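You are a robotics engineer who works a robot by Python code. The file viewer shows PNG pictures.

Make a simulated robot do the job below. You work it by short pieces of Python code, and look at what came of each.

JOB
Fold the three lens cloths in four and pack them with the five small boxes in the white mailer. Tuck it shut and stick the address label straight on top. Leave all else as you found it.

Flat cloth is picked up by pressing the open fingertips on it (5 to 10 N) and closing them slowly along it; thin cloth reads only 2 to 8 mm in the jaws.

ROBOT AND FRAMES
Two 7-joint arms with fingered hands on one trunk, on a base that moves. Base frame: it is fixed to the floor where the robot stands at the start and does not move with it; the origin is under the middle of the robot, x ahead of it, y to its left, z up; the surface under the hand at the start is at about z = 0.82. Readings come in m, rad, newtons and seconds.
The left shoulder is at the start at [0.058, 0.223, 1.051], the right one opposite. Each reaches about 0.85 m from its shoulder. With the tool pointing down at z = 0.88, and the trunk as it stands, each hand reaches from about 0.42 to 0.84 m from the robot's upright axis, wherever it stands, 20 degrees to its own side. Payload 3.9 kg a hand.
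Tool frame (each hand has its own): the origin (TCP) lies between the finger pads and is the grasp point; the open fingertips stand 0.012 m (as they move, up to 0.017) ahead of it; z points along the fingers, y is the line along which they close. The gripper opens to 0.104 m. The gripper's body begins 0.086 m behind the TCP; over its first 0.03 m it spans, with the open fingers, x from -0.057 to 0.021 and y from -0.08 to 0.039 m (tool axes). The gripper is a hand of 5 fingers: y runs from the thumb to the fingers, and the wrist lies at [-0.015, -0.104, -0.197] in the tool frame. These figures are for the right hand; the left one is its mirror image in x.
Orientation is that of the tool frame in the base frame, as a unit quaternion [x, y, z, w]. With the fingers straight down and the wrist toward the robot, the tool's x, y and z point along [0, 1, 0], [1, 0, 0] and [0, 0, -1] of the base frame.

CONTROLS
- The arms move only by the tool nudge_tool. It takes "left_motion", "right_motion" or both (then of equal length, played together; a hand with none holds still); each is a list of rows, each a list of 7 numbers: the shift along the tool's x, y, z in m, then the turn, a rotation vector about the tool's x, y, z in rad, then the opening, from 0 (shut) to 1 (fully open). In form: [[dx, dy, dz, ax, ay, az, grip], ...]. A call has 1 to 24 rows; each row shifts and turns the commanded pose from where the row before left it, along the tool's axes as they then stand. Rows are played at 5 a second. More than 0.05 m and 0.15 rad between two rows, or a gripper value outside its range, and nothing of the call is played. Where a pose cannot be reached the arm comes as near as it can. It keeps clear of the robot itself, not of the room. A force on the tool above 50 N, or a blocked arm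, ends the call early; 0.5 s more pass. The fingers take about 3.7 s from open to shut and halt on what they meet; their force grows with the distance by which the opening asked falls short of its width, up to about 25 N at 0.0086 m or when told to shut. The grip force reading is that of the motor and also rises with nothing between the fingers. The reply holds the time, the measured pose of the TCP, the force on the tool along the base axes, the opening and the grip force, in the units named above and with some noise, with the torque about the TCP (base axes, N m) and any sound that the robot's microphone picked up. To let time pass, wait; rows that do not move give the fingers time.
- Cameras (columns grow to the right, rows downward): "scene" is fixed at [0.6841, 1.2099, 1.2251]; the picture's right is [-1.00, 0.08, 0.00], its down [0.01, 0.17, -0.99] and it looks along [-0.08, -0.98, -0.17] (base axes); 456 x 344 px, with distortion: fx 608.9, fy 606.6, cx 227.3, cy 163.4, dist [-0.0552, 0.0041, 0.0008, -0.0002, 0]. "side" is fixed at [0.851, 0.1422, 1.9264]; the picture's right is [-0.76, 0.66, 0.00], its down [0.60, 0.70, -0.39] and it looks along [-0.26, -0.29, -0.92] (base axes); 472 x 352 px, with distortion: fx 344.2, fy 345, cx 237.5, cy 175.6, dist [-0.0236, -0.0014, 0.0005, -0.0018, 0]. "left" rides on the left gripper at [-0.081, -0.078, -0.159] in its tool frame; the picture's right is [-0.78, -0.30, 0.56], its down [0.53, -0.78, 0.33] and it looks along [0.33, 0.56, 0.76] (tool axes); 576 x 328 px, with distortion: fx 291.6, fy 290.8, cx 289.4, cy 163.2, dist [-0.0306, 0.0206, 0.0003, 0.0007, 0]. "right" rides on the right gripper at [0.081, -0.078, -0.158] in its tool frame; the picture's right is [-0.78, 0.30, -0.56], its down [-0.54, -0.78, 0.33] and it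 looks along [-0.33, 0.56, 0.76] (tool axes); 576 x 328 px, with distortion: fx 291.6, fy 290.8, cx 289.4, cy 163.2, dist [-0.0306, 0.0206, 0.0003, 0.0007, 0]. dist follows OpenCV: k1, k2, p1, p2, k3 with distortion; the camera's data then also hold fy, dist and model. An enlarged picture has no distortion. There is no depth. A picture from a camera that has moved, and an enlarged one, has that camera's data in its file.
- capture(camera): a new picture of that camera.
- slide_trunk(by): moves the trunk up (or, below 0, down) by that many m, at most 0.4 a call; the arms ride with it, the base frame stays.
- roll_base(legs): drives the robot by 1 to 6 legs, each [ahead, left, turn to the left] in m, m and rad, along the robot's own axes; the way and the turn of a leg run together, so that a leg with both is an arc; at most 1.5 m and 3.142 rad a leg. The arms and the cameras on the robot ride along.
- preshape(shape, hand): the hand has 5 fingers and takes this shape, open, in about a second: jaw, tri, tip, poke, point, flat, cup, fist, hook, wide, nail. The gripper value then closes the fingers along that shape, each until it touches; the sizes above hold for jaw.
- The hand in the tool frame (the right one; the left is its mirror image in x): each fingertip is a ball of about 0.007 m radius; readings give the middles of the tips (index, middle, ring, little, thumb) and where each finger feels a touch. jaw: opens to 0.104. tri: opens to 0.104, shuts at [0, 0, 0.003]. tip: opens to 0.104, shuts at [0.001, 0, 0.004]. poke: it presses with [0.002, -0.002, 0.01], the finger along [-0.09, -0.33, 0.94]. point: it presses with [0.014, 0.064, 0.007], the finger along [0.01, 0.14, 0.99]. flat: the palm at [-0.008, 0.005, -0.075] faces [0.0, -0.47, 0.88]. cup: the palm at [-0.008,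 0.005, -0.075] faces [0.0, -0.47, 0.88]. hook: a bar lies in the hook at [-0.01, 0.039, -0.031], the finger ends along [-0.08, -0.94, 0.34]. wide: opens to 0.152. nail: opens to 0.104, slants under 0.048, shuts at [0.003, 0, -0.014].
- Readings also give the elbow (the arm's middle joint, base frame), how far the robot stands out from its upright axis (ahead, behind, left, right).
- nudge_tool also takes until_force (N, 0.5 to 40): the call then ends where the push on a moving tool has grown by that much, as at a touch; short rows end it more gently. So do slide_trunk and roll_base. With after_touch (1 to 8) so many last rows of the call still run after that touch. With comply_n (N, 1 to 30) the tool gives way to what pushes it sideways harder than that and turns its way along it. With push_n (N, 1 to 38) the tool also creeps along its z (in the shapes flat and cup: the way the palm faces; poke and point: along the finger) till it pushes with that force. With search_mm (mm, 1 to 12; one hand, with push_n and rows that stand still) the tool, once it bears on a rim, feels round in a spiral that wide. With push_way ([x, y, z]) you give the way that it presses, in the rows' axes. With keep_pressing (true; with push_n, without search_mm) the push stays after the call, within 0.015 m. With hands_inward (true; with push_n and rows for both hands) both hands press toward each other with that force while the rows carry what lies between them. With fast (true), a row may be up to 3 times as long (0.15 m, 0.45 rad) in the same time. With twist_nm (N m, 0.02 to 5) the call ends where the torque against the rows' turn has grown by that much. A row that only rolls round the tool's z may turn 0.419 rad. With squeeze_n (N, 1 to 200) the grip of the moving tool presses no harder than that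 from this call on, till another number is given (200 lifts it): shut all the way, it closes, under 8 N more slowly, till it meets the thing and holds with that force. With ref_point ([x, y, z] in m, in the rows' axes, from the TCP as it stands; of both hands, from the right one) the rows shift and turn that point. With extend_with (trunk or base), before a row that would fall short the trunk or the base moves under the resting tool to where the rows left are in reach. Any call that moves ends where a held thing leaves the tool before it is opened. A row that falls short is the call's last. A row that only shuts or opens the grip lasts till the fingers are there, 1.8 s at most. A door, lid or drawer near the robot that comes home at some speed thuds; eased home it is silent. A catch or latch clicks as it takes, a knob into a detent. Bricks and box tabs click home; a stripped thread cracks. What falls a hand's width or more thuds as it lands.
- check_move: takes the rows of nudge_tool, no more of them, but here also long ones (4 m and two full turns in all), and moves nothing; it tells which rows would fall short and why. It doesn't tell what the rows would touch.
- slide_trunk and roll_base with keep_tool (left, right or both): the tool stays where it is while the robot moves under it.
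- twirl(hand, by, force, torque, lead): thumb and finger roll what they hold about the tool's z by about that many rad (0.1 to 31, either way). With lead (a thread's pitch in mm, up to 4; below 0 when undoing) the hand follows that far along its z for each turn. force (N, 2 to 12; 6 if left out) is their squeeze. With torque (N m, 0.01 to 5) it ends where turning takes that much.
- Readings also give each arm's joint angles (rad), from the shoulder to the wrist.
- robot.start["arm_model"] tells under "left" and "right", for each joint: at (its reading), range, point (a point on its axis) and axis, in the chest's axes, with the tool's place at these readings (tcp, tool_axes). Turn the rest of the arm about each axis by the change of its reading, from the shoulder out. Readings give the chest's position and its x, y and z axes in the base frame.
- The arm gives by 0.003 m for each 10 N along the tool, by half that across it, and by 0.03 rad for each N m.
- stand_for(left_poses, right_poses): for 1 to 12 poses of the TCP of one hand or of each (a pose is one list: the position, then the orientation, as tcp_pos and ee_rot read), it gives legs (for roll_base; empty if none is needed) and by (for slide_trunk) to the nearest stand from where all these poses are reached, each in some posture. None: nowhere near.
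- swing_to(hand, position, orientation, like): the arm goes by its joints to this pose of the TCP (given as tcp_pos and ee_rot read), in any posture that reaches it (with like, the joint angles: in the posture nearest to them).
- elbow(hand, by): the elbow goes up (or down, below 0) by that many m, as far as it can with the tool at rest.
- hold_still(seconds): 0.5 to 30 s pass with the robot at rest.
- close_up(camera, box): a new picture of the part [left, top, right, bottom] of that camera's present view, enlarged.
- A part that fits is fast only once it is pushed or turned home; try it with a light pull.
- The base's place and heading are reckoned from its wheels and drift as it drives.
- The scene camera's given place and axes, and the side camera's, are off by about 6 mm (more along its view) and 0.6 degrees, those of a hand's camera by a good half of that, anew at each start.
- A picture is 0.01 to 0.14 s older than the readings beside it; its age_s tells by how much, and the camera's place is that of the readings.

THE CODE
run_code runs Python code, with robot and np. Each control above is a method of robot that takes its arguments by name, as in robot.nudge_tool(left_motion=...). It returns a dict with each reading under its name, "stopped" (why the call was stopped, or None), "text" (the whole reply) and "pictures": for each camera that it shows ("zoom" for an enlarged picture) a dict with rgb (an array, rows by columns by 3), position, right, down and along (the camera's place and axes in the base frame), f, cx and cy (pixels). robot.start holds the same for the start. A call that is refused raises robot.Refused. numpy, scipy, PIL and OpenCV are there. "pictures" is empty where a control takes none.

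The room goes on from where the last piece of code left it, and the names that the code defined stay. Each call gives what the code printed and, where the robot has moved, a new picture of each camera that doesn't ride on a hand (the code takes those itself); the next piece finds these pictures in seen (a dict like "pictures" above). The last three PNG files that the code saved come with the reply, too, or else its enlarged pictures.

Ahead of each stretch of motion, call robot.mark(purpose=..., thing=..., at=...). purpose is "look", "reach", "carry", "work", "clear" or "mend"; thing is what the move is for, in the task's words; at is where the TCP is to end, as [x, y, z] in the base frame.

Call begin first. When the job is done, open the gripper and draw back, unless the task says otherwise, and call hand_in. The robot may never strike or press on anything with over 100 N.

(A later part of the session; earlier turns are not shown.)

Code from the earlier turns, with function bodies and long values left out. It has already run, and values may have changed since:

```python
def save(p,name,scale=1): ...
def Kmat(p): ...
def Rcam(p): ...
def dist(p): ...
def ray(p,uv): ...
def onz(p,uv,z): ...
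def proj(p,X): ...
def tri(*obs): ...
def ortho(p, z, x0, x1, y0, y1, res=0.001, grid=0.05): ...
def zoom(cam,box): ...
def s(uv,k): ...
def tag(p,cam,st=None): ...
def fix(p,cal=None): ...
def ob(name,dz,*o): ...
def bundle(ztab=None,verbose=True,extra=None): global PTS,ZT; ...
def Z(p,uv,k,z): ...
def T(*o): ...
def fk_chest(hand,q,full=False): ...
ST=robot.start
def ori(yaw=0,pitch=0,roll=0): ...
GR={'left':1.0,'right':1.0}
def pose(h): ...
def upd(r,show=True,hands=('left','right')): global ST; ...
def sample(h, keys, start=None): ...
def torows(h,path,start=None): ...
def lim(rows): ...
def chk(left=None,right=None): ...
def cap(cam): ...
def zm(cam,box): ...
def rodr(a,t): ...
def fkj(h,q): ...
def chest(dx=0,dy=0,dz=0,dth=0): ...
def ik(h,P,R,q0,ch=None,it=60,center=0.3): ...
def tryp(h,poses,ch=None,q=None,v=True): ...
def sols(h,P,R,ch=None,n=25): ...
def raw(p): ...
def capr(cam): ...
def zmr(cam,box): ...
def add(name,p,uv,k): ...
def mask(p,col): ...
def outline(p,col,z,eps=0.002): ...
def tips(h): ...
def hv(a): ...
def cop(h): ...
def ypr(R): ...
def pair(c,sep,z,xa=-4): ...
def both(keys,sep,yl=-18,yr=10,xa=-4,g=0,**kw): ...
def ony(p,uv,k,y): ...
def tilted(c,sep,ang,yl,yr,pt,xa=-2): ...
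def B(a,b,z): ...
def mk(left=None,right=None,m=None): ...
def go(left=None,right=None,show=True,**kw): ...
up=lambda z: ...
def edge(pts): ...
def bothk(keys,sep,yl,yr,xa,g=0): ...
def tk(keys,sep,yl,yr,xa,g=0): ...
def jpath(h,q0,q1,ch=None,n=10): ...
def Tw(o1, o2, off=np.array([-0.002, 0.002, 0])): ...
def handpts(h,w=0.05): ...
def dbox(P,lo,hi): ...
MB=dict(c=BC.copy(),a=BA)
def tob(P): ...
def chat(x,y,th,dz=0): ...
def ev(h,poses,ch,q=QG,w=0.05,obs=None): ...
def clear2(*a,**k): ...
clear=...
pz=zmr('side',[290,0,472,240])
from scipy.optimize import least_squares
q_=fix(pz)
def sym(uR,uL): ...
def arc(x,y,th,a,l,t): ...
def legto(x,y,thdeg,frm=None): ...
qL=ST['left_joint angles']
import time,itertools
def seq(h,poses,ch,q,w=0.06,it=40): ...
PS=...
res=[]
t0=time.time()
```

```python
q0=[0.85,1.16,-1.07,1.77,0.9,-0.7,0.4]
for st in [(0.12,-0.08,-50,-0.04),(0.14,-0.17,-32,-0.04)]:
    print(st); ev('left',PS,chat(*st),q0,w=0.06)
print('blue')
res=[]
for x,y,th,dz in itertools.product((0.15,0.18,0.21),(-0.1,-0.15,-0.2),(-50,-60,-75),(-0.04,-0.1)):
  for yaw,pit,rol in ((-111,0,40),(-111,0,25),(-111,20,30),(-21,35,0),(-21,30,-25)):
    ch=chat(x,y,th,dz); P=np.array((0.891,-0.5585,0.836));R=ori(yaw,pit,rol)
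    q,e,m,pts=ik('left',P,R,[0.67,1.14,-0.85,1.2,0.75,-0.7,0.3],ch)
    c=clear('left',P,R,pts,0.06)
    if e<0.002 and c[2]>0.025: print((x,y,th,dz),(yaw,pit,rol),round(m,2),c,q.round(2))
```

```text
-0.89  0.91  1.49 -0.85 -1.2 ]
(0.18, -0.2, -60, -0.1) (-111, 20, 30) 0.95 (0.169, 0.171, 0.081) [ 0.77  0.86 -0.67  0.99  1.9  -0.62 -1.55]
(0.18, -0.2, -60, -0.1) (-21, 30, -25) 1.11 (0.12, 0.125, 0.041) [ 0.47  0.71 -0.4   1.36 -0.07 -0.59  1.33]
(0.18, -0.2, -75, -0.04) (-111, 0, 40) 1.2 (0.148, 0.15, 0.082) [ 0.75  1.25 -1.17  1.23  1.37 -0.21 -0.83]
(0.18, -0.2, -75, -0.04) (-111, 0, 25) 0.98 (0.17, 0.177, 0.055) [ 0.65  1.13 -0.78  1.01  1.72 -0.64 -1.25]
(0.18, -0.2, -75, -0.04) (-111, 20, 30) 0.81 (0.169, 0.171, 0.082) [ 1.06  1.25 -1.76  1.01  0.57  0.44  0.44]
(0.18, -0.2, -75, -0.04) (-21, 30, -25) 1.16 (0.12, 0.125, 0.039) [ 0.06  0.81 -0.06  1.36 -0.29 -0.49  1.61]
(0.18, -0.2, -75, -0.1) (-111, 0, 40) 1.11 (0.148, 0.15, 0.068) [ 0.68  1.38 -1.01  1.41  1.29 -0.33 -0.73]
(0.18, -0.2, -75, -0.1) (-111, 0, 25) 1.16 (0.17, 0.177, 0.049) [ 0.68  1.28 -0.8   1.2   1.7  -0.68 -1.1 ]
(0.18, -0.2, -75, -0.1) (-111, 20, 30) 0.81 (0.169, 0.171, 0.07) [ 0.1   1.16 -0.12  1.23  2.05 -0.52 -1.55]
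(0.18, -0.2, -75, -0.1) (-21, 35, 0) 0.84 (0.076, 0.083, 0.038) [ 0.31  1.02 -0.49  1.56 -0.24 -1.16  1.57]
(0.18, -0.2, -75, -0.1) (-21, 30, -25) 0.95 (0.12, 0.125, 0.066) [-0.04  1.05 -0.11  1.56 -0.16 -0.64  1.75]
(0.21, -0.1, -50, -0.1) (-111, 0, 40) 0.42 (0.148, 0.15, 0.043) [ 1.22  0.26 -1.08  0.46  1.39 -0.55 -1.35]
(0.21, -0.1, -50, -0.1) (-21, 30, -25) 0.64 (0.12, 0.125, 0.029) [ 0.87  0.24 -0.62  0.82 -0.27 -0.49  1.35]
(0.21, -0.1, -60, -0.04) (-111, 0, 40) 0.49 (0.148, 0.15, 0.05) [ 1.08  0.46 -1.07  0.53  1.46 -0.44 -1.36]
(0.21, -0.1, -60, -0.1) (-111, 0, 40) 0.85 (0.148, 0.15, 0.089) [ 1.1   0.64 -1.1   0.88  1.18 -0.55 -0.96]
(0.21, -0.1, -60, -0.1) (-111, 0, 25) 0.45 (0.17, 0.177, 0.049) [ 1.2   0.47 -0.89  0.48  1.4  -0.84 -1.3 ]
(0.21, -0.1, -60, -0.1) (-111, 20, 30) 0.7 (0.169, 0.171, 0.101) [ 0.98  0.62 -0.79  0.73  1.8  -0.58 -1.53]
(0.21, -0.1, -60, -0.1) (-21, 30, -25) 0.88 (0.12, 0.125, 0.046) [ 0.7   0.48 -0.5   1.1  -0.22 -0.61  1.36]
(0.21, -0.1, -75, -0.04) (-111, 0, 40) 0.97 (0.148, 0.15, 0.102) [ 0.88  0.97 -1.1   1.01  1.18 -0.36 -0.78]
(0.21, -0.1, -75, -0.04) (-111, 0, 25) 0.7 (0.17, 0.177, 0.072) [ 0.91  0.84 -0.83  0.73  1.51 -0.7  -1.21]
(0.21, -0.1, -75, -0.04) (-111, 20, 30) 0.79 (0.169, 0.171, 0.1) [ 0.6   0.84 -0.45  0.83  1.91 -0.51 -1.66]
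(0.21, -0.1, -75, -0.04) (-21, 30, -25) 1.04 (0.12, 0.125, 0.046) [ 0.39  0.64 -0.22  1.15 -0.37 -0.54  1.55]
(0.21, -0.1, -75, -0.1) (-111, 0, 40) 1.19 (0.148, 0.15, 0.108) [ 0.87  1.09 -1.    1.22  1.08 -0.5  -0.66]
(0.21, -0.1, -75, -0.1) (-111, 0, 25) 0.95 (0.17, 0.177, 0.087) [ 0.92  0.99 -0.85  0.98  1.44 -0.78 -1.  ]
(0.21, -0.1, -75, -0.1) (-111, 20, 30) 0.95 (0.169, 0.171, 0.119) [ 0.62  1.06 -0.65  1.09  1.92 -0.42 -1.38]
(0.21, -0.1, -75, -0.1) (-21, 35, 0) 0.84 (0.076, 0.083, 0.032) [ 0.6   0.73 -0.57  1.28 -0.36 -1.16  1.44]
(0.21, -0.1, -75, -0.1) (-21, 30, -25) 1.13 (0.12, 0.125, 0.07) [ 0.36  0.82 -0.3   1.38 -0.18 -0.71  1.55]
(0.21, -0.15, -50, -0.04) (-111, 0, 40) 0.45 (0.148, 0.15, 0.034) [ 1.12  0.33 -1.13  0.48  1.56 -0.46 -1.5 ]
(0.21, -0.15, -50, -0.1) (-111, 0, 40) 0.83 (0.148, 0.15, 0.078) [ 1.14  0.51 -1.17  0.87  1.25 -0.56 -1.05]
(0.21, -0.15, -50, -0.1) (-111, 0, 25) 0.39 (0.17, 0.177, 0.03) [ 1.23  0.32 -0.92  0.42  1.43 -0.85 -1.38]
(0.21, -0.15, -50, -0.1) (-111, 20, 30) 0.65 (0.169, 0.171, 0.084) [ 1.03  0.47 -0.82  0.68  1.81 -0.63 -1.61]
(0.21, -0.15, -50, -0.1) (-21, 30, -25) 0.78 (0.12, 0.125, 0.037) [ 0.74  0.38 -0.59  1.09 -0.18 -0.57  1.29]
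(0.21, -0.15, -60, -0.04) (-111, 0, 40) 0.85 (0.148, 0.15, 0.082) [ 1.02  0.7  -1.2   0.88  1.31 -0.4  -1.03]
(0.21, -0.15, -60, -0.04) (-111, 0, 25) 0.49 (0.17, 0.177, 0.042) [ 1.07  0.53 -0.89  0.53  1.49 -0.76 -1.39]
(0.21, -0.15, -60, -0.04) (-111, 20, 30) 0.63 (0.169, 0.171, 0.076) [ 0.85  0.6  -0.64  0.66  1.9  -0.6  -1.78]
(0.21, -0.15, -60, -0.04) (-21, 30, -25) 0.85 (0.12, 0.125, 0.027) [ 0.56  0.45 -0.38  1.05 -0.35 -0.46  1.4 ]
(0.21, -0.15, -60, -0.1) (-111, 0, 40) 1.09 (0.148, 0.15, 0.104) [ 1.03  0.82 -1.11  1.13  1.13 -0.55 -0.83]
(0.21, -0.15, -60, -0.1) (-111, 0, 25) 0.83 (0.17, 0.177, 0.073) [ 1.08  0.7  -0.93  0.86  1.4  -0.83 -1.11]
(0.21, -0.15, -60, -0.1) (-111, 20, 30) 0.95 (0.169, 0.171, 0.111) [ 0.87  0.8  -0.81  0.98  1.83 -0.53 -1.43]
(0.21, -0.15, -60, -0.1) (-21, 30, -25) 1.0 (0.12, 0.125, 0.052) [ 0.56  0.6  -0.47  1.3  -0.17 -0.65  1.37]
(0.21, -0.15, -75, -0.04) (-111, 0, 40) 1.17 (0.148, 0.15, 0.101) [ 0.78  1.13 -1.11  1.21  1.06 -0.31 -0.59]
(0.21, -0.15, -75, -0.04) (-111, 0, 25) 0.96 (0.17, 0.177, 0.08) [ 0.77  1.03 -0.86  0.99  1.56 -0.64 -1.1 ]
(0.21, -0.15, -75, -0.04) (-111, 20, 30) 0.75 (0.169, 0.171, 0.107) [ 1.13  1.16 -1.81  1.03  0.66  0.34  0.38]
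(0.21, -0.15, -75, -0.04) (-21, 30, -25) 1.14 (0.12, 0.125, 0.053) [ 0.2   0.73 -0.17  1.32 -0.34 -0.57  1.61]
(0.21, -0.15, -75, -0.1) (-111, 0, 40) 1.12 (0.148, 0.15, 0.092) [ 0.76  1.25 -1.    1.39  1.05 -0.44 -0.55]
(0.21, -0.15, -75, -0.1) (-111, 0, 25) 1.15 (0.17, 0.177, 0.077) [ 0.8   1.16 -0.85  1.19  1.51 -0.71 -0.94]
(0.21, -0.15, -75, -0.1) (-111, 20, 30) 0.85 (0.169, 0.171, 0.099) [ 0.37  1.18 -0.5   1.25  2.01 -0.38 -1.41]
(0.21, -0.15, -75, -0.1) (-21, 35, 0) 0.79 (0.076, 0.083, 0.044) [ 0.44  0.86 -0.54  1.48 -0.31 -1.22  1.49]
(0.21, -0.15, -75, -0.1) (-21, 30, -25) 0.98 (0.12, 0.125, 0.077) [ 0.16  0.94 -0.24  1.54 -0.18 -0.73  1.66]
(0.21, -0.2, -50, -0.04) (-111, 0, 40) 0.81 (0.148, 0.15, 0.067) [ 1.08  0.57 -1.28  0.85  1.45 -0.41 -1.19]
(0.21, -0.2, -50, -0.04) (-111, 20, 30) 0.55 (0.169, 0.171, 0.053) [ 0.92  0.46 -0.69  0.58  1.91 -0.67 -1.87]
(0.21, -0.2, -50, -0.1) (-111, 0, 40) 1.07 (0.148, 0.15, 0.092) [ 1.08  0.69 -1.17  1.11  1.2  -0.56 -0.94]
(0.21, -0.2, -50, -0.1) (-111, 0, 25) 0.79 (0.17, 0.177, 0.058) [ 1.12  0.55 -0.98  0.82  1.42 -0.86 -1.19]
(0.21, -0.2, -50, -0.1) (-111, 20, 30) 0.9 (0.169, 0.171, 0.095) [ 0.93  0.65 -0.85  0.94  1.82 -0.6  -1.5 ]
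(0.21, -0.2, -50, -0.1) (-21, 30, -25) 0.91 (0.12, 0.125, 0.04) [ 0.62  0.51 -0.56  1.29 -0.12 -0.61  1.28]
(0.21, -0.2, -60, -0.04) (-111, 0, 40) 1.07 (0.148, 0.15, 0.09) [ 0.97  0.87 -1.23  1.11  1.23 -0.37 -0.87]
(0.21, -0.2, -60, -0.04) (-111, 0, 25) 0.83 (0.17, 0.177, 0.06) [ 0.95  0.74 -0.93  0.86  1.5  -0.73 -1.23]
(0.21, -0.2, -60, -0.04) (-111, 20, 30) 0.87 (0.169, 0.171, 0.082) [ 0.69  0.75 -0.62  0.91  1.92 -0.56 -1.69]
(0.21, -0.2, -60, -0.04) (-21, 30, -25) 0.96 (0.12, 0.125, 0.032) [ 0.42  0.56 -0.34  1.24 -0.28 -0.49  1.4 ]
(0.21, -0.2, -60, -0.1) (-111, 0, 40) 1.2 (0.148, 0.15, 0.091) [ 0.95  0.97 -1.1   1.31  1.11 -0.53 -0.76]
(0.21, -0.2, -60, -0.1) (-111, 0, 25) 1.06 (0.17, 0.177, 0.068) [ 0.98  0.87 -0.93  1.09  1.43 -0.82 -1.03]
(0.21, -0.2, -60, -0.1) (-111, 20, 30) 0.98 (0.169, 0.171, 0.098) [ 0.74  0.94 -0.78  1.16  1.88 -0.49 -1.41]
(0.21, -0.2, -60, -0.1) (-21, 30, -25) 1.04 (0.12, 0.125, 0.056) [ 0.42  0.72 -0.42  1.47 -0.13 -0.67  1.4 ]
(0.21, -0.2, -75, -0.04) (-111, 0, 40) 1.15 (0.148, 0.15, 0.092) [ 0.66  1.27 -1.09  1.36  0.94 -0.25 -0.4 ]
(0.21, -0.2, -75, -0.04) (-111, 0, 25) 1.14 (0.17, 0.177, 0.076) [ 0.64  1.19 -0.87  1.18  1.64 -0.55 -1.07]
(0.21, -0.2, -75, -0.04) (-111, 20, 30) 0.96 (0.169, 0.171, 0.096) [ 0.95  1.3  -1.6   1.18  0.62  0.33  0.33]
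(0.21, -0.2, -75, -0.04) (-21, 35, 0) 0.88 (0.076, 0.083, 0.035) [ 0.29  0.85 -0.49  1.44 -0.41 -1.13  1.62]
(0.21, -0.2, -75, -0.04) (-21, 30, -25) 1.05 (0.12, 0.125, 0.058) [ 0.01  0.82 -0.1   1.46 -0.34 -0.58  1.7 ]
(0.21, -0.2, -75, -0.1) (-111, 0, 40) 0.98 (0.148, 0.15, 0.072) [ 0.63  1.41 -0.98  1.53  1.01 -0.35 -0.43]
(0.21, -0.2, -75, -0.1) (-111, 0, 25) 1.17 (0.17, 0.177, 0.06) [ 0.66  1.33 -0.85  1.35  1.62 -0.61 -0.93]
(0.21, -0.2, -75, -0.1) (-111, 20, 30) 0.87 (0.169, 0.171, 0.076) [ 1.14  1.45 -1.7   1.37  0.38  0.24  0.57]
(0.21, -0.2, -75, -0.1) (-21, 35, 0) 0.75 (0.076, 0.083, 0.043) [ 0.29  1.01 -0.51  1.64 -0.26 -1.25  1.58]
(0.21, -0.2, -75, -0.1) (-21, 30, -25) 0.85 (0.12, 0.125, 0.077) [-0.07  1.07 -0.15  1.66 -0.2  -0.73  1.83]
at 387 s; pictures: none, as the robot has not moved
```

```python
for st in [(0.12,-0.08,-50,-0.04),(0.12,-0.08,-50,-0.09),(0.10,-0.10,-45,-0.09)]:
    print(st); ev('left',PS,chat(*st),q0,w=0.06)
for st in [(0.18,-0.19,-65,-0.09)]:
    print(st); ev('left',[((0.8,-0.35,0.95),ori(-100,10,25)),((0.891,-0.5585,0.88),ori(-111,10,30)),((0.891,-0.5585,0.836),ori(-111,10,30)),((0.75,-0.25,0.95),ori(-100,10,30)),((0.6,-0.18,0.95),ori(-100,10,30)),((0.5,-0.3,0.97),ori(-92,10,30)),(B(0.025,-0.003,0.95),ori(-92,10,30)),(B(0.025,-0.003,0.868),ori(-92,10,30))],chat(*st),q0,w=0.06)
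```

```text
(0.12, -0.08, -50, -0.04)
left [ 0.71 -0.26  0.9 ] err 0.000 marg 0.95 [ 0.98  1.04 -1.05  1.38  1.76 -1.05 -0.86] elb [0.61 0.1  1.12] clr (0.076, 0.092, 0.148)
left [ 0.71  -0.26   0.835] err 0.000 marg 1.02 [ 0.85  0.96 -1.    1.28  1.73 -0.98 -0.96] elb [0.6  0.09 1.09] clr (0.08, 0.085, 0.146)
left [ 0.6  -0.18  0.94] err 0.000 marg 0.46 [ 0.75  1.44 -0.93  2.06  1.62 -0.84 -0.37] elb [0.58 0.22 1.18] clr (0.032, 0.115, 0.169)
left [ 0.48 -0.25  0.95] err 0.000 marg 0.18 [ 0.84  1.12 -1.    2.33  1.07 -1.08  0.36] elb [0.6  0.14 1.11] clr (0.061, 0.052, 0.137)
left [ 0.45  -0.412  0.95 ] err 0.000 marg 0.61 [ 1.08  0.59 -1.16  1.9   0.97 -1.2   0.41] elb [ 0.59 -0.04  1.08] clr (0.078, 0.051, 0.071)
left [ 0.45  -0.412  0.865] err 0.000 marg 0.71 [ 0.94  0.59 -1.24  1.81  0.83 -1.03  0.39] elb [ 0.58 -0.03  1.05] clr (0.075, 0.018, 0.061)
left [ 0.48 -0.25  0.95] err 0.000 marg 0.16 [ 0.91  1.13 -1.09  2.36  1.   -1.09  0.51] elb [0.61 0.13 1.12] clr (0.06, 0.052, 0.143)
left [ 0.6  -0.18  0.95] err 0.000 marg 0.29 [ 0.79  1.48 -1.    2.22  1.16 -0.84  0.4 ] elb [0.58 0.23 1.19] clr (0.034, 0.12, 0.175)
left [ 0.845 -0.35   0.836] err 0.000 marg 0.79 [ 1.04  0.59 -1.01  0.83  0.82 -0.83  0.17] elb [ 0.59 -0.03  1.08] clr (0.088, 0.112, 0.083)
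left [ 0.6  -0.18  0.95] err 0.000 marg 0.16 [ 0.73  1.4  -0.95  2.36  0.78 -1.07  0.56] elb [0.59 0.21 1.17] clr (0.031, 0.118, 0.17)
left [ 0.529 -0.404  0.95 ] err 0.000 marg 0.59 [ 1.05  0.63 -1.15  1.92  0.66 -1.31  0.33] elb [ 0.6  -0.02  1.08] clr (0.014, 0.043, 0.072)
left [ 0.529 -0.404  0.868] err 0.000 marg 0.68 [ 0.92  0.62 -1.23  1.83  0.51 -1.15  0.35] elb [ 0.58 -0.01  1.05] clr (0.015, 0.005, 0.061)
(0.12, -0.08, -50, -0.09)
left [ 0.71 -0.26  0.9 ] err 0.000 marg 0.88 [ 1.04  1.1  -1.03  1.49  1.77 -1.12 -0.77] elb [0.62 0.11 1.09] clr (0.076, 0.092, 0.148)
left [ 0.71  -0.26   0.835] err 0.000 marg 0.98 [ 0.9   1.05 -1.    1.42  1.74 -1.03 -0.86] elb [0.62 0.1  1.06] clr (0.08, 0.085, 0.146)
left [ 0.6  -0.18  0.94] err 0.000 marg 0.39 [ 0.84  1.5  -0.9   2.12  1.7  -0.93 -0.34] elb [0.58 0.22 1.15] clr (0.032, 0.115, 0.169)
left [ 0.48 -0.25  0.95] err 0.000 marg 0.11 [ 0.97  1.15 -0.96  2.4   1.21 -1.18  0.4 ] elb [0.62 0.13 1.09] clr (0.061, 0.052, 0.137)
left [ 0.45  -0.412  0.95 ] err 0.000 marg 0.55 [ 1.21  0.62 -1.18  1.97  1.06 -1.27  0.48] elb [ 0.61 -0.05  1.07] clr (0.078, 0.051, 0.061)
left [ 0.45  -0.412  0.865] err 0.000 marg 0.60 [ 1.07  0.62 -1.27  1.92  0.91 -1.1   0.47] elb [ 0.6  -0.04  1.03] clr (0.075, 0.018, 0.054)
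left [ 0.48 -0.25  0.95] err 0.000 marg 0.09 [ 1.09  1.17 -1.1   2.43  1.15 -1.16  0.55] elb [0.62 0.13 1.1 ] clr (0.06, 0.052, 0.143)
left [ 0.6  -0.18  0.95] err 0.000 marg 0.23 [ 0.96  1.55 -1.    2.29  1.3  -0.93  0.38] elb [0.58 0.23 1.16] clr (0.034, 0.12, 0.175)
left [ 0.845 -0.35   0.836] err 0.000 marg 0.99 [ 1.09  0.7  -1.05  1.03  0.84 -0.95  0.26] elb [ 0.62 -0.02  1.05] clr (0.088, 0.112, 0.093)
left [ 0.6  -0.18  0.95] err 0.000 marg 0.09 [ 0.89  1.46 -0.94  2.43  0.95 -1.15  0.53] elb [0.59 0.21 1.14] clr (0.031, 0.118, 0.17)
left [ 0.529 -0.404  0.95 ] err 0.000 marg 0.52 [ 1.2   0.66 -1.19  2.    0.78 -1.38  0.39] elb [ 0.62 -0.04  1.07] clr (0.014, 0.043, 0.063)
left [ 0.529 -0.404  0.868] err 0.000 marg 0.57 [ 1.06  0.66 -1.28  1.94  0.61 -1.23  0.42] elb [ 0.61 -0.02  1.04] clr (0.015, 0.005, 0.054)
(0.1, -0.1, -45, -0.09)
left [ 0.71 -0.26  0.9 ] err 0.000 marg 0.81 [ 1.11  0.98 -1.05  1.35  1.78 -1.19 -0.87] elb [0.59 0.09 1.08] clr (0.076, 0.092, 0.148)
left [ 0.71  -0.26   0.835] err 0.000 marg 0.90 [ 0.97  0.93 -1.01  1.28  1.74 -1.11 -0.96] elb [0.59 0.09 1.05] clr (0.08, 0.085, 0.146)
left [ 0.6  -0.18  0.94] err 0.000 marg 0.50 [ 0.9   1.39 -0.91  2.02  1.73 -1.02 -0.44] elb [0.55 0.21 1.12] clr (0.032, 0.115, 0.169)
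left [ 0.48 -0.25  0.95] err 0.000 marg 0.19 [ 1.01  1.12 -0.99  2.33  1.28 -1.15  0.27] elb [0.58 0.14 1.09] clr (0.061, 0.052, 0.137)
left [ 0.45  -0.412  0.95 ] err 0.000 marg 0.59 [ 1.23  0.59 -1.19  1.92  1.12 -1.23  0.39] elb [ 0.59 -0.04  1.07] clr (0.078, 0.051, 0.07)
left [ 0.45  -0.412  0.865] err 0.000 marg 0.64 [ 1.09  0.6  -1.29  1.87  0.97 -1.07  0.37] elb [ 0.58 -0.03  1.04] clr (0.075, 0.018, 0.061)
left [ 0.48 -0.25  0.95] err 0.000 marg 0.16 [ 1.11  1.14 -1.11  2.35  1.22 -1.13  0.41] elb [0.59 0.14 1.1 ] clr (0.06, 0.052, 0.143)
left [ 0.6  -0.18  0.95] err 0.000 marg 0.33 [ 1.    1.45 -1.01  2.19  1.37 -0.97  0.24] elb [0.55 0.23 1.14] clr (0.034, 0.12, 0.175)
left [ 0.845 -0.35   0.836] err 0.000 marg 0.81 [ 1.15  0.57 -1.07  0.84  0.9  -0.9   0.1 ] elb [ 0.58 -0.04  1.05] clr (0.088, 0.112, 0.08)
left [ 0.6  -0.18  0.95] err 0.000 marg 0.18 [ 0.94  1.4  -0.96  2.34  1.01 -1.12  0.39] elb [0.55 0.21 1.13] clr (0.031, 0.118, 0.17)
left [ 0.529 -0.404  0.95 ] err 0.000 marg 0.56 [ 1.21  0.63 -1.2   1.95  0.82 -1.33  0.3 ] elb [ 0.59 -0.02  1.07] clr (0.014, 0.043, 0.071)
left [ 0.529 -0.404  0.868] err 0.000 marg 0.62 [ 1.07  0.63 -1.28  1.9   0.65 -1.18  0.33] elb [ 0.58 -0.01  1.03] clr (0.015, 0.005, 0.061)
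(0.18, -0.19, -65, -0.09)
left [ 0.8  -0.35  0.95] err 0.000 marg 0.50 [ 0.77  1.9  -1.13  2.02  1.69 -0.25 -0.61] elb [0.66 0.06 1.23] clr (0.062, 0.168, 0.131)
left [ 0.891 -0.558  0.88 ] err 0.000 marg 1.09 [ 0.86  1.03 -0.8   1.13  1.65 -0.66 -1.2 ] elb [ 0.71 -0.14  1.05] clr (0.166, 0.177, 0.082)
left [ 0.891 -0.558  0.836] err 0.000 marg 1.02 [ 0.76  0.96 -0.71  1.05  1.65 -0.63 -1.31] elb [ 0.69 -0.15  1.03] clr (0.166, 0.168, 0.075)
left [ 0.75 -0.25  0.95] err 0.000 marg 0.23 [ 0.71  2.26 -1.4   2.28  1.31  0.13 -0.35] elb [0.59 0.1  1.31] clr (0.087, 0.145, 0.156)
left [ 0.6  -0.18  0.95] err 0.097 marg 0.00 [-0.29  2.49 -1.61  2.51  1.52  1.25 -0.91] elb [ 0.62 -0.1   1.4 ] clr (0.044, 0.121, 0.203)
left [ 0.5  -0.3   0.97] err 0.404 marg 0.00 [ 0.7   2.57 -1.4   2.51  2.84  0.66 -1.78] elb [0.5  0.11 1.37] clr (0.057, 0.061, 0.179)
left [ 0.513 -0.478  0.95 ] err 0.491 marg 0.00 [-1.15  2.2   1.27  2.51  2.86  2.01 -1.96] elb [ 0.71 -0.19  1.24] clr (0.029, 0.07, 0.041)
left [ 0.513 -0.478  0.868] err 0.269 marg 0.00 [-1.15  2.55  0.68  2.51  2.86  1.63 -1.51] elb [ 0.66 -0.29  1.26] clr (0.029, 0.029, 0.0)
at 387 s; pictures: none, as the robot has not moved
```

```python
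robot.mark(purpose='reach',thing='orange small box',at=[0.71,-0.26,0.836])
go(left=[(5,np.array([0.415,0.366,1.0]),ori(-57,0),0.98)],squeeze_n=5)
leg=legto(0.12,-0.09,-50); print(leg)
upd(robot.roll_base(legs=[leg])); print(ST['robot x, y, heading'])
pl=capr('left'); save(pl,'l.png',2)
```

```text
t 388.2 stopped: None
  > left joints allow a turn about the tool's z of: [2.094, -3.665]
   left [0.4147 0.3658 1.0003] F [-0.4, -0.3, -0.4] w 0.1018 gf 0.0
[0.22750956943791784, -0.002474662869045167, -0.8726646259971648]
t 390.9 stopped: None
   left [ 0.7118 -0.2355  1.0006] F [-0.5, 0.2, -0.4] w 0.0974 gf 0.1
   right [ 0.1177 -0.7835  0.9862] F [-0.5, -0.1, 0.0] w 0.0503 gf 0.0
[0.1165, -0.0936, -0.874]
at 391 s; pictures: scene, side, l.png
```

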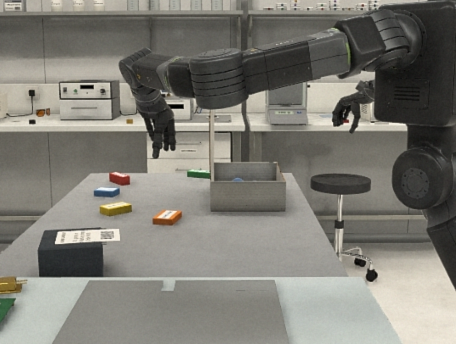

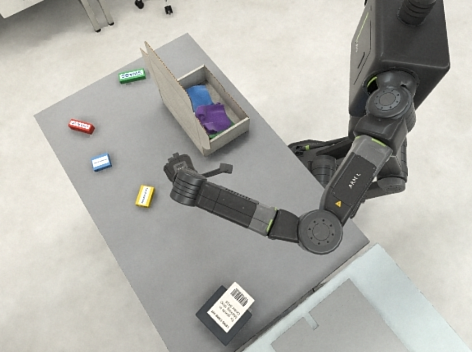

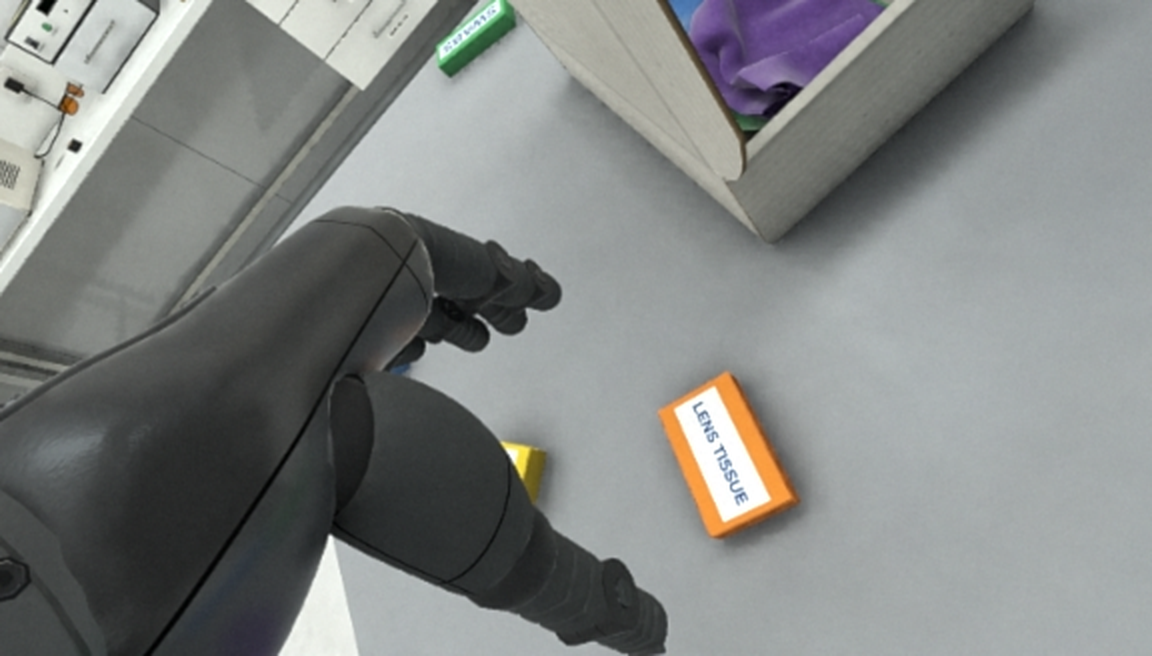

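```python
print(tips('left'), ST['left_joint angles'])
for uv in [(658,411),(714,538),(796,500),(724,374)]:
    print(Z(pl,uv,2,0.836).round(4))
print('BL bottom',Z(pl,(771,243),2,0.82).round(4),'FL bottom',Z(pl,(1033,10),2,0.82).round(4))
save(ortho(fix(pl),0.836,0.55,0.85,-0.4,-0.15,0.0004),'o.png')
```

```text
[[ 0.6892 -0.288   0.9977]
 [ 0.7055 -0.2931  0.997 ]
 [ 0.7211 -0.3005  1.0008]
 [ 0.7363 -0.3017  1.0198]
 [ 0.7284 -0.1799  0.9988]] [1.045, 1.134, -0.99, 1.442, 1.812, -1.171, -0.831]
[ 0.7209 -0.3065  0.836 ]
[ 0.7442 -0.228   0.836 ]
[ 0.697  -0.2129  0.836 ]
[ 0.6758 -0.2917  0.836 ]
BL bottom [ 0.5945 -0.3396  0.82  ] FL bottom [ 0.402  -0.3183  0.82  ]
at 391 s; pictures: o.png
```

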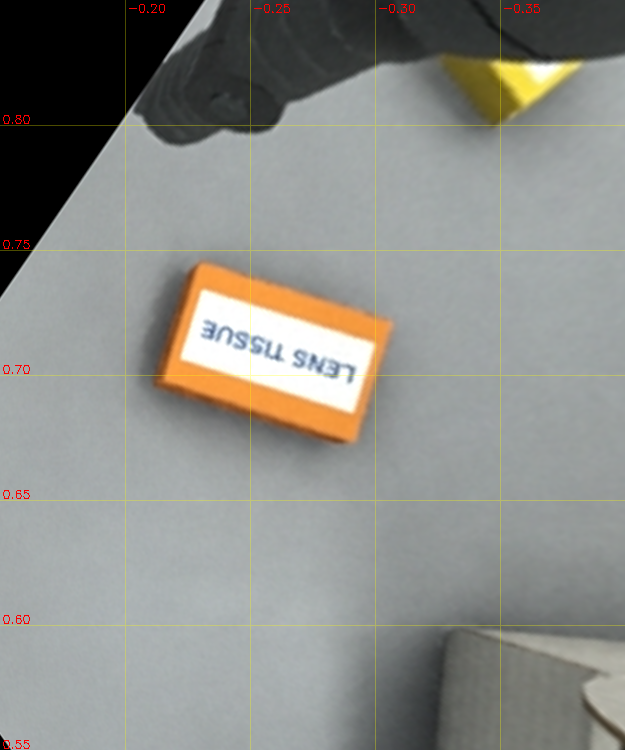

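```python
upd(robot.slide_trunk(by=-0.08)); print(ST['chest position'])
Po=np.array([0.7095,-0.2598,0.8345]); Ro=ori(-106)
go(left=[(2,Po+up(0.035),Ro,1.0),(2,Po+up(0.006),Ro,1.0),(1,Po,Ro,1.0)])
print(tips('left'),ST['left_joint angles'])
pl=capr('left'); save(pl,'l.png',2)
```

```text
t 392.5 stopped: None
   left [ 0.7128 -0.2366  0.9208] F [-0.3, 0.1, -0.4] w 0.0974 gf 0.1
   right [ 0.1181 -0.7845  0.9064] F [-0.3, 0.1, 0.0] w 0.0503 gf 0.0
[0.1058, -0.078, 1.1701]
t 394.0 stopped: None
  > left joints allow a turn about the tool's z of: [2.094, -2.269]
   left [ 0.7096 -0.2593  0.8338] F [-0.1, 0.3, -0.4] w 0.0976 gf 0.1
[[ 0.6878 -0.3121  0.8306]
 [ 0.7039 -0.3191  0.8303]
 [ 0.7203 -0.3247  0.8338]
 [ 0.7357 -0.3249  0.852 ]
 [ 0.7261 -0.2024  0.8317]] [0.693, 0.922, -0.557, 1.391, 1.517, -1.215, -0.869]
at 394 s; pictures: scene, side, l.png
```

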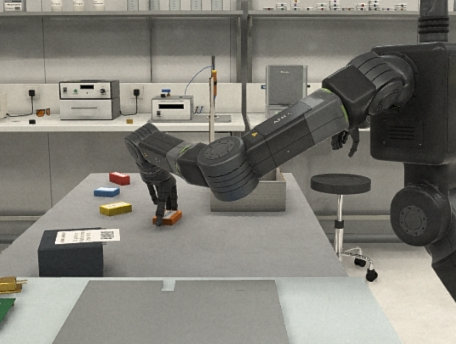

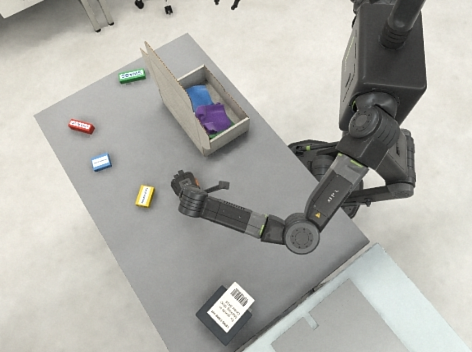

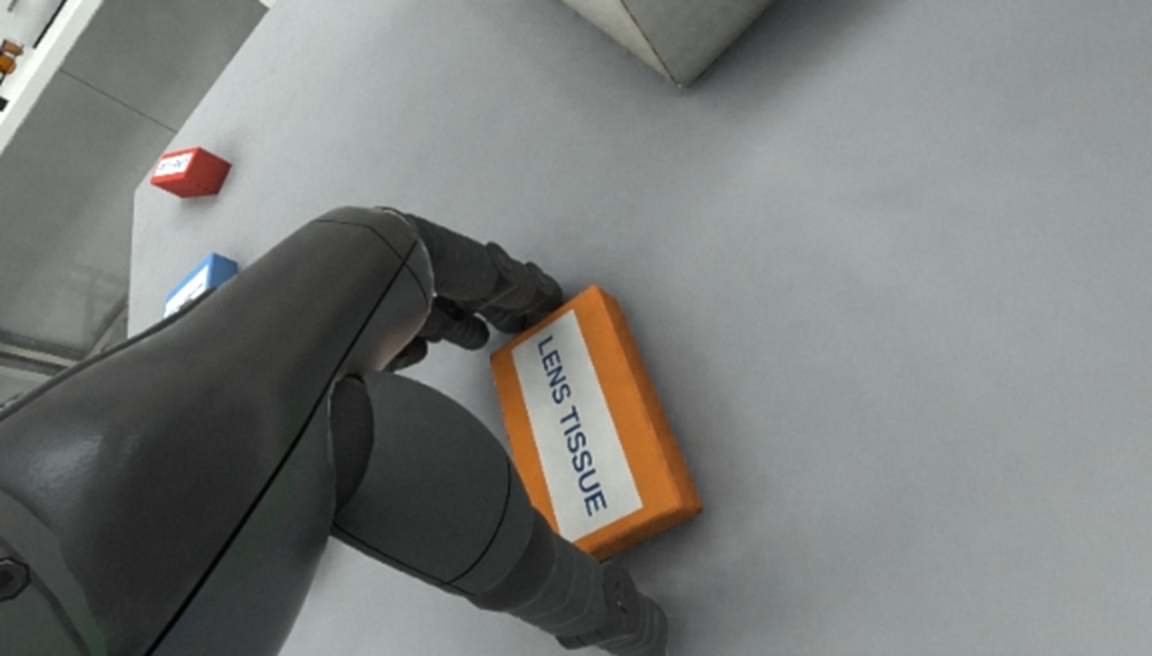

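```python
p,R=pose('left')
def grip(h,g,n=1,**kw):
    r=robot.nudge_tool(**{h+'_motion':[[0,0,0,0,0,0,g]]*n},**kw); GR[h]=g; upd(r,hands=(h,)); return r
grip('left',0.66,2)
print(tips('left'))
robot.mark(purpose='carry',thing='orange small box',at=list(B(-0.043,0.058,0.865)))
if 0.072<ST['left_grip_width']<0.088:
    go(left=[(2,np.array([0.708,-0.252,0.875]),Ro,0.66),(2,np.array([0.68,-0.205,0.93]),ori(-104),0.66)])
pl=capr('left'); save(pl,'l.png',2)
```

```text
t 397.3 stopped: None
  > left_touch: [[-0.0064, 0.041, 0.004], [0.0105, 0.0411, 0.0039], -, -, [-0.0002, -0.0395, 0.0026]]
  > left joints allow a turn about the tool's z of: [2.094, -2.269]
   left [ 0.7088 -0.2598  0.8339] F [-0.2, 0.0, -0.2] w 0.0756 gf 5.0
[[ 0.6905 -0.3025  0.8296]
 [ 0.7062 -0.3086  0.8293]
 [ 0.7243 -0.3065  0.8341]
 [ 0.7377 -0.3134  0.8474]
 [ 0.7209 -0.2179  0.8305]]
t 399.2 stopped: None
  > left_touch: [[-0.0057, 0.041, 0.0047], [0.0115, 0.0415, 0.005], -, -, [-0.0004, -0.0393, 0.003]]
  > left joints allow a turn about the tool's z of: [2.443, -3.316]
   left [ 0.6812 -0.204   0.9301] F [-0.7, 0.3, -0.6] w 0.0753 gf 4.8
at 399 s; pictures: scene, side, l.png
```

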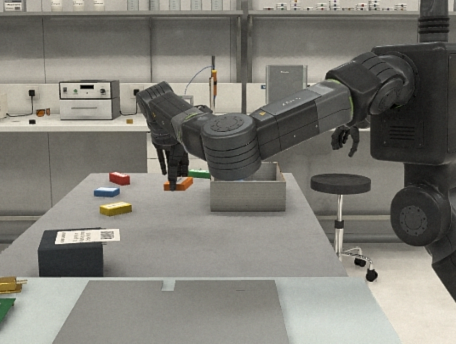

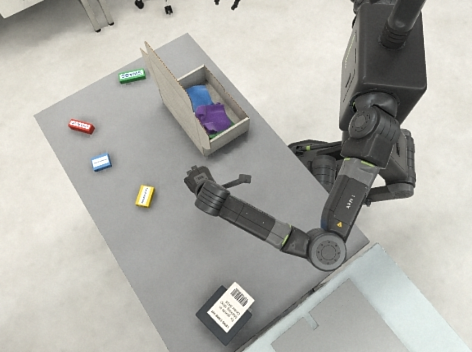

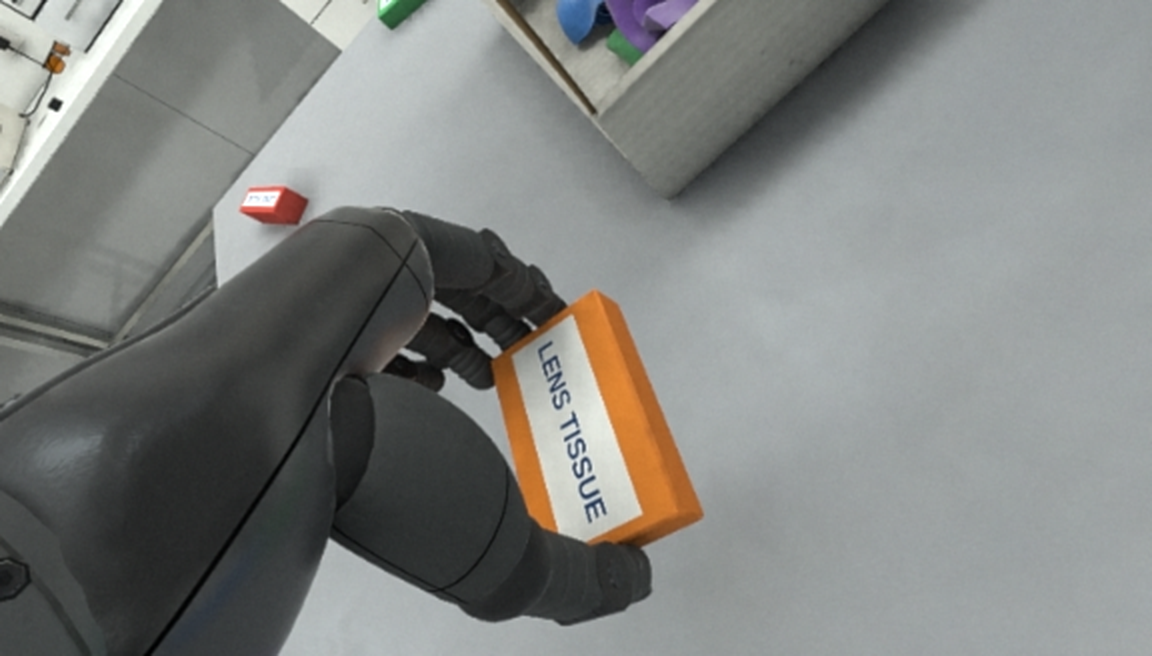

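```python
MB['c']=np.array([0.486,-0.473,0]); BC=np.array([0.486,-0.473,0])
def evp(h,K,w=0.06,obs=None,v=False):
    rows,paths,n=mk(**{h:K},m=1); q=np.array(ST[h+'_joint angles']); out=[]
    for P,R,*_ in paths[h]:
        q,e,m,pts=ik(h,P,R,q,it=30,center=0.1); c=clear(h,P,R,pts,w,obs); out.append((e,m)+tuple(c))
        if v: print(P.round(3),round(e,3),round(m,2),c,pts[3].round(2))
    o=np.array(out); print('rows',n,'err %.3f marg %.2f'%(o[:,0].max(),o[:,1].min()),'clr',o[:,2:].min(0)); return o
K=[(2,np.array([0.60,-0.17,0.945]),ori(-100),0.66),(2,np.array([0.51,-0.19,0.95]),ori(-97),0.66),(2,np.array([0.462,-0.27,0.95]),ori(-95),0.66),(3,B(-0.043,0.062,0.945),ori(-94.7),0.66),(1,B(-0.043,0.058,0.915),ori(-94.7),0.66)]
o=evp('left',K,0.08); r=chk(left=K)
if 'every row is in reach' in r['text'] and o[:,2].min()>0.015:
    go(left=K)
    pl=capr('left'); save(pl,'l.png',2); print(ST['left_elbow'],ST['left_joint angles'])
```

```text
rows 15 err 0.000 marg 0.08 clr [0.028 0.023 0.059]
  rows left 10 max step 0.056 turn 0.036
every row is in reach
left fingertips at the last pose, as now bent (base frame): [[0.439, -0.459, 0.911], [0.456, -0.461, 0.911], [0.473, -0.456, 0.915], [0.488, -0.46, 0.928], [0.452, -0.37, 0.912]]
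t 402.6 stopped: None
  > left_touch: [[-0.006, 0.0414, 0.0039], [0.0106, 0.0413, 0.004], -, -, [-0.0005, -0.0393, 0.0036]]
  > left joints allow a turn about the tool's z of: [3.316, -1.047]
   left [ 0.4487 -0.4137  0.9145] F [-0.2, 0.4, -0.3] w 0.0753 gf 4.7
   off target left [ 0.0008 -0.002  -0.0005] 0.007
[0.561, -0.049, 0.985] [0.892, 0.503, -0.852, 1.948, 0.857, -1.422, 0.283]
at 403 s; pictures: scene, side, l.png
```

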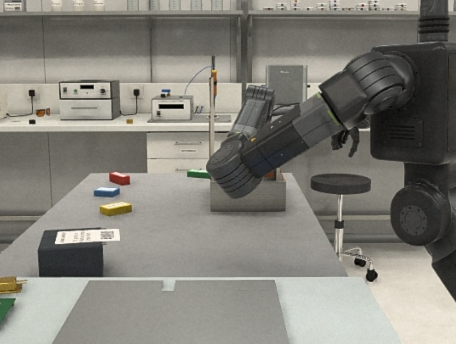

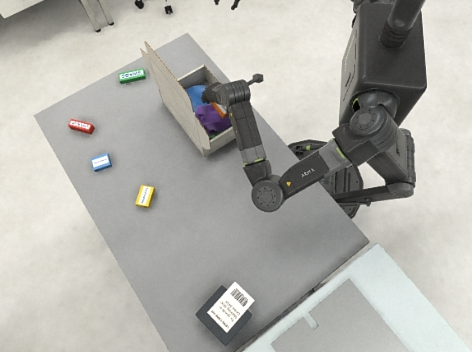

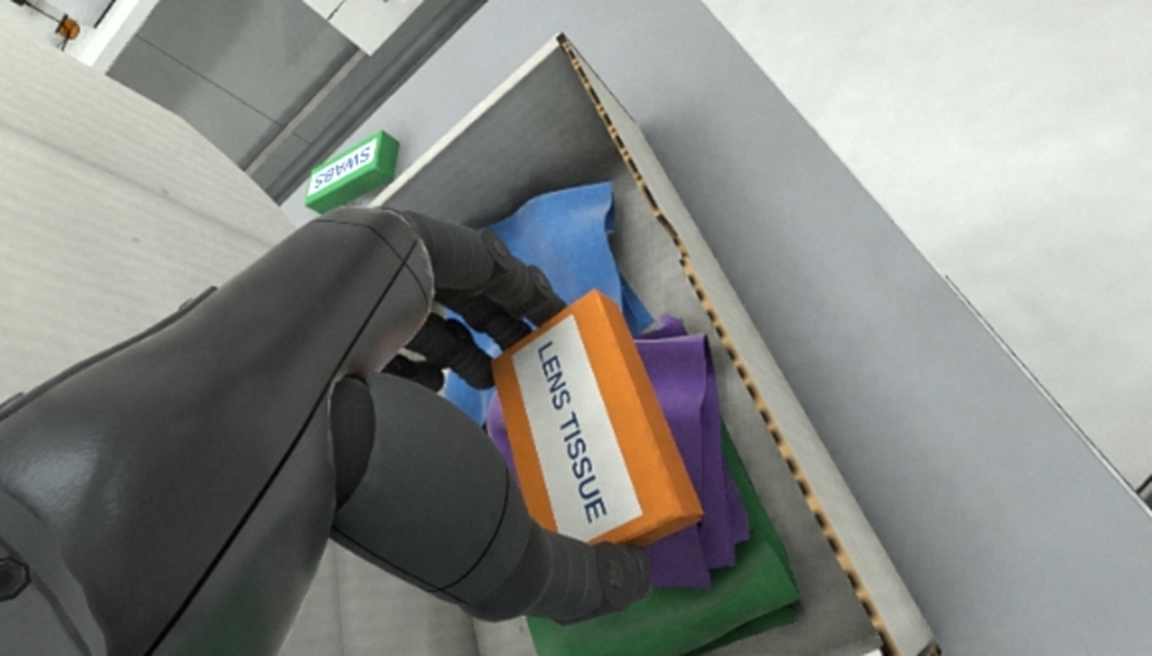

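```python
R=ori(-94.7)
go(left=[(1,B(-0.043,0.056,0.876),R,0.66)],show=False)
r=go(left=[(5,B(-0.043,0.056,0.853),R,0.66)],until_force=1.5)
pl=capr('left'); save(pl,'l.png',2); print(ST['left_elbow'])
```

```text
t 405.0 stopped: None
  > left_touch: [[-0.0065, 0.041, 0.003], [0.0115, 0.0411, 0.0036], -, -, [0.0, -0.0385, 0.0029]]
  > left joints allow a turn about the tool's z of: [3.142, -1.222]
   left [ 0.4476 -0.4134  0.853 ] F [-0.3, 0.3, -0.4] w 0.0753 gf 5.1
[0.548, -0.029, 0.961]
at 405 s; pictures: scene, side, l.png
```

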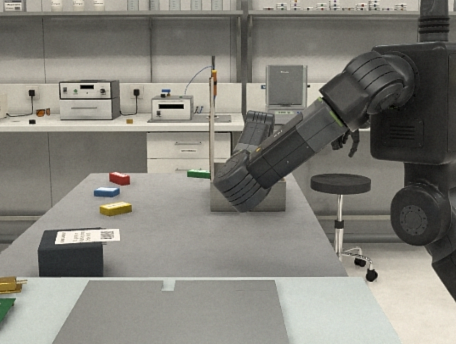

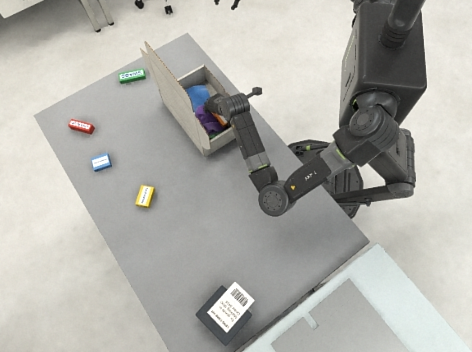

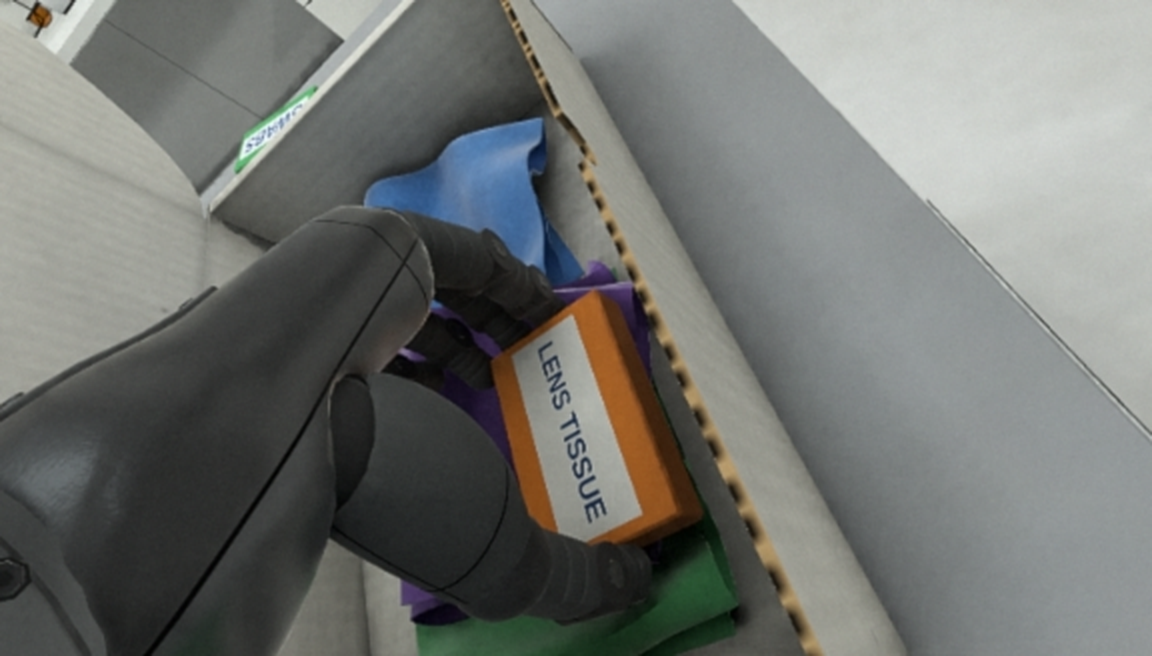

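```python
r=go(left=[(2,B(-0.043,0.056,0.846),R,0.66)],until_force=1.2)
robot.mark(purpose='clear',thing='orange small box',at=list(B(-0.043,0.056,0.945)))
grip('left',0.90,1)
print(tips('left'))
p,_=pose('left')
go(left=[(1,p+up(0.02),R,0.90),(2,B(-0.04,0.062,0.945),R,0.90)])
pl=capr('left'); save(pl,'l.png',2)
```

```text
t 406.1 stopped: None
  > left_touch: [[-0.0062, 0.0414, 0.0039], [0.0112, 0.0409, 0.004], -, -, [-0.0003, -0.0393, 0.003]]
  > left joints allow a turn about the tool's z of: [3.142, -1.396]
   left [ 0.4479 -0.4137  0.8463] F [-0.3, 0.3, -0.3] w 0.0753 gf 4.7
t 406.9 stopped: None
  > left joints allow a turn about the tool's z of: [3.142, -1.396]
   left [ 0.4481 -0.4137  0.8464] F [-0.3, 0.3, -0.1] w 0.0937 gf 0.1
[[ 0.4375 -0.4672  0.842 ]
 [ 0.4547 -0.4689  0.8428]
 [ 0.4711 -0.4701  0.8452]
 [ 0.4857 -0.467   0.8623]
 [ 0.453  -0.359   0.8436]]
t 407.9 stopped: None
  > left joints allow a turn about the tool's z of: [3.316, -2.443]
   left [ 0.4508 -0.4072  0.9449] F [-0.4, 0.4, -0.5] w 0.0934 gf 0.2
at 408 s; pictures: scene, side, l.png
```

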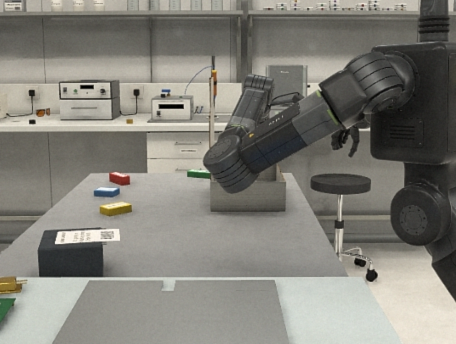

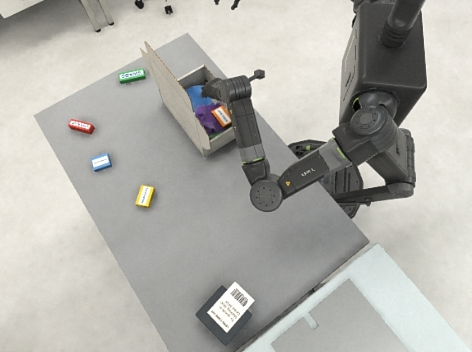

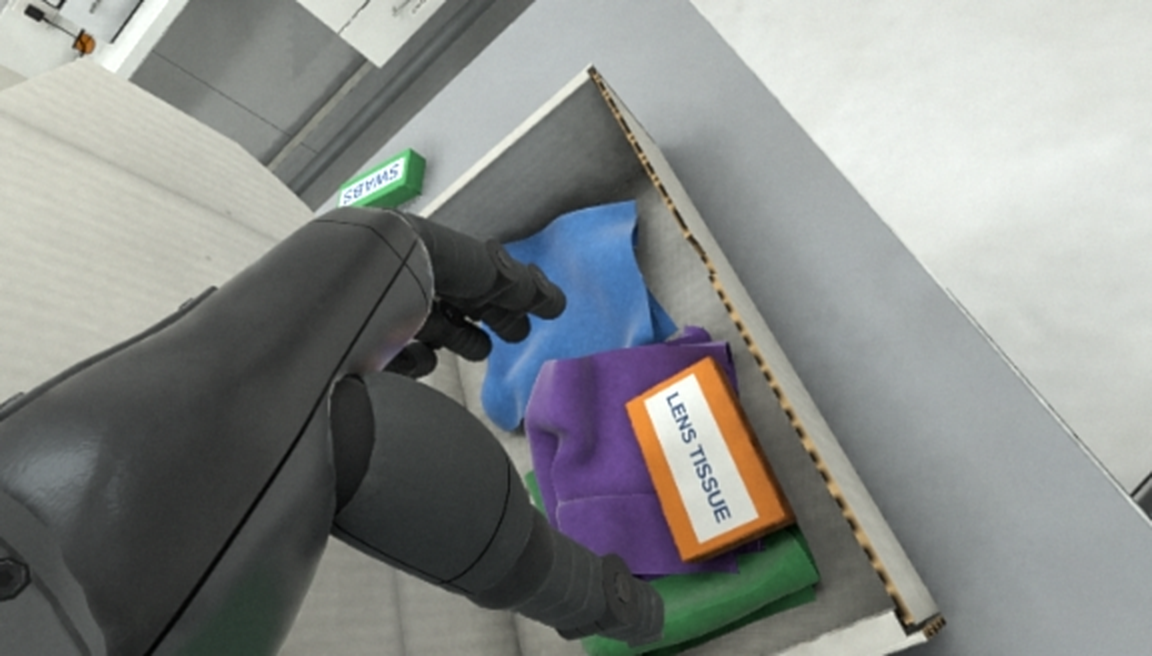

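```python
robot.mark(purpose='reach',thing='yellow small box',at=[0.843,-0.35,0.835])
K=[(3,np.array([0.462,-0.27,0.955]),ori(-92),0.85),(2,np.array([0.51,-0.19,0.955]),ori(-88),0.8),(2,np.array([0.605,-0.165,0.955]),ori(-82,0,3),0.75),(3,np.array([0.745,-0.2,0.95]),ori(-68,0,8),0.72),(4,np.array([0.838,-0.338,0.905]),ori(-52,0,15),0.72)]
o=evp('left',K,0.08); r=chk(left=K)
ev('left',[(B(0.03,0.072,0.95),ori(-92,0,15)),(B(0.03,0.072,0.85),ori(-92,0,15)),(B(0.03,0.072,0.85),ori(-92,0,20))],chest(),ST['left_joint angles'],w=0.06)
if 'every row is in reach' in r['text'] and o[:,2].min()>0.015:
    go(left=K)
    pl=capr('left'); save(pl,'l.png',2); print(ST['left_elbow'],ST['left_joint angles'])
    save(ortho(fix(pl),0.84,0.75,1.0,-0.65,-0.25,0.0004),'o.png')
```

```text
rows 19 err 0.000 marg 0.04 clr [0.034 0.035 0.081]
  rows left 14 max step 0.052 turn 0.086
every row is in reach
left fingertips at the last pose, as now bent (base frame): [[0.867, -0.382, 0.898], [0.881, -0.372, 0.903], [0.893, -0.363, 0.91], [0.898, -0.354, 0.93], [0.805, -0.293, 0.901]]
left [ 0.522 -0.404  0.95 ] err 0.000 marg 0.54 [ 1.11  0.66 -1.03  1.97  0.82 -1.39  0.3 ] elb [ 0.6  -0.03  1.05] clr (0.017, 0.043, 0.06)
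left [ 0.522 -0.404  0.85 ] err 0.000 marg 0.62 [ 0.96  0.67 -1.15  1.9   0.64 -1.17  0.33] elb [ 0.59 -0.01  1.01] clr (0.021, 0.004, 0.051)
left [ 0.522 -0.404  0.85 ] err 0.000 marg 0.59 [ 0.97  0.66 -1.2   1.92  0.54 -1.21  0.36] elb [ 0.59 -0.02  1.01] clr (0.024, 0.005, 0.063)
t 412.2 stopped: None
  > left joints allow a turn about the tool's z of: [0.873, -1.571]
   left [ 0.8373 -0.3378  0.9044] F [-0.6, 0.2, -0.1] w 0.0762 gf 0.0
[0.595, -0.023, 1.032] [1.018, 0.646, -0.63, 1.182, 0.569, -1.243, 0.113]
at 412 s; pictures: scene, side, l.png, o.png
```

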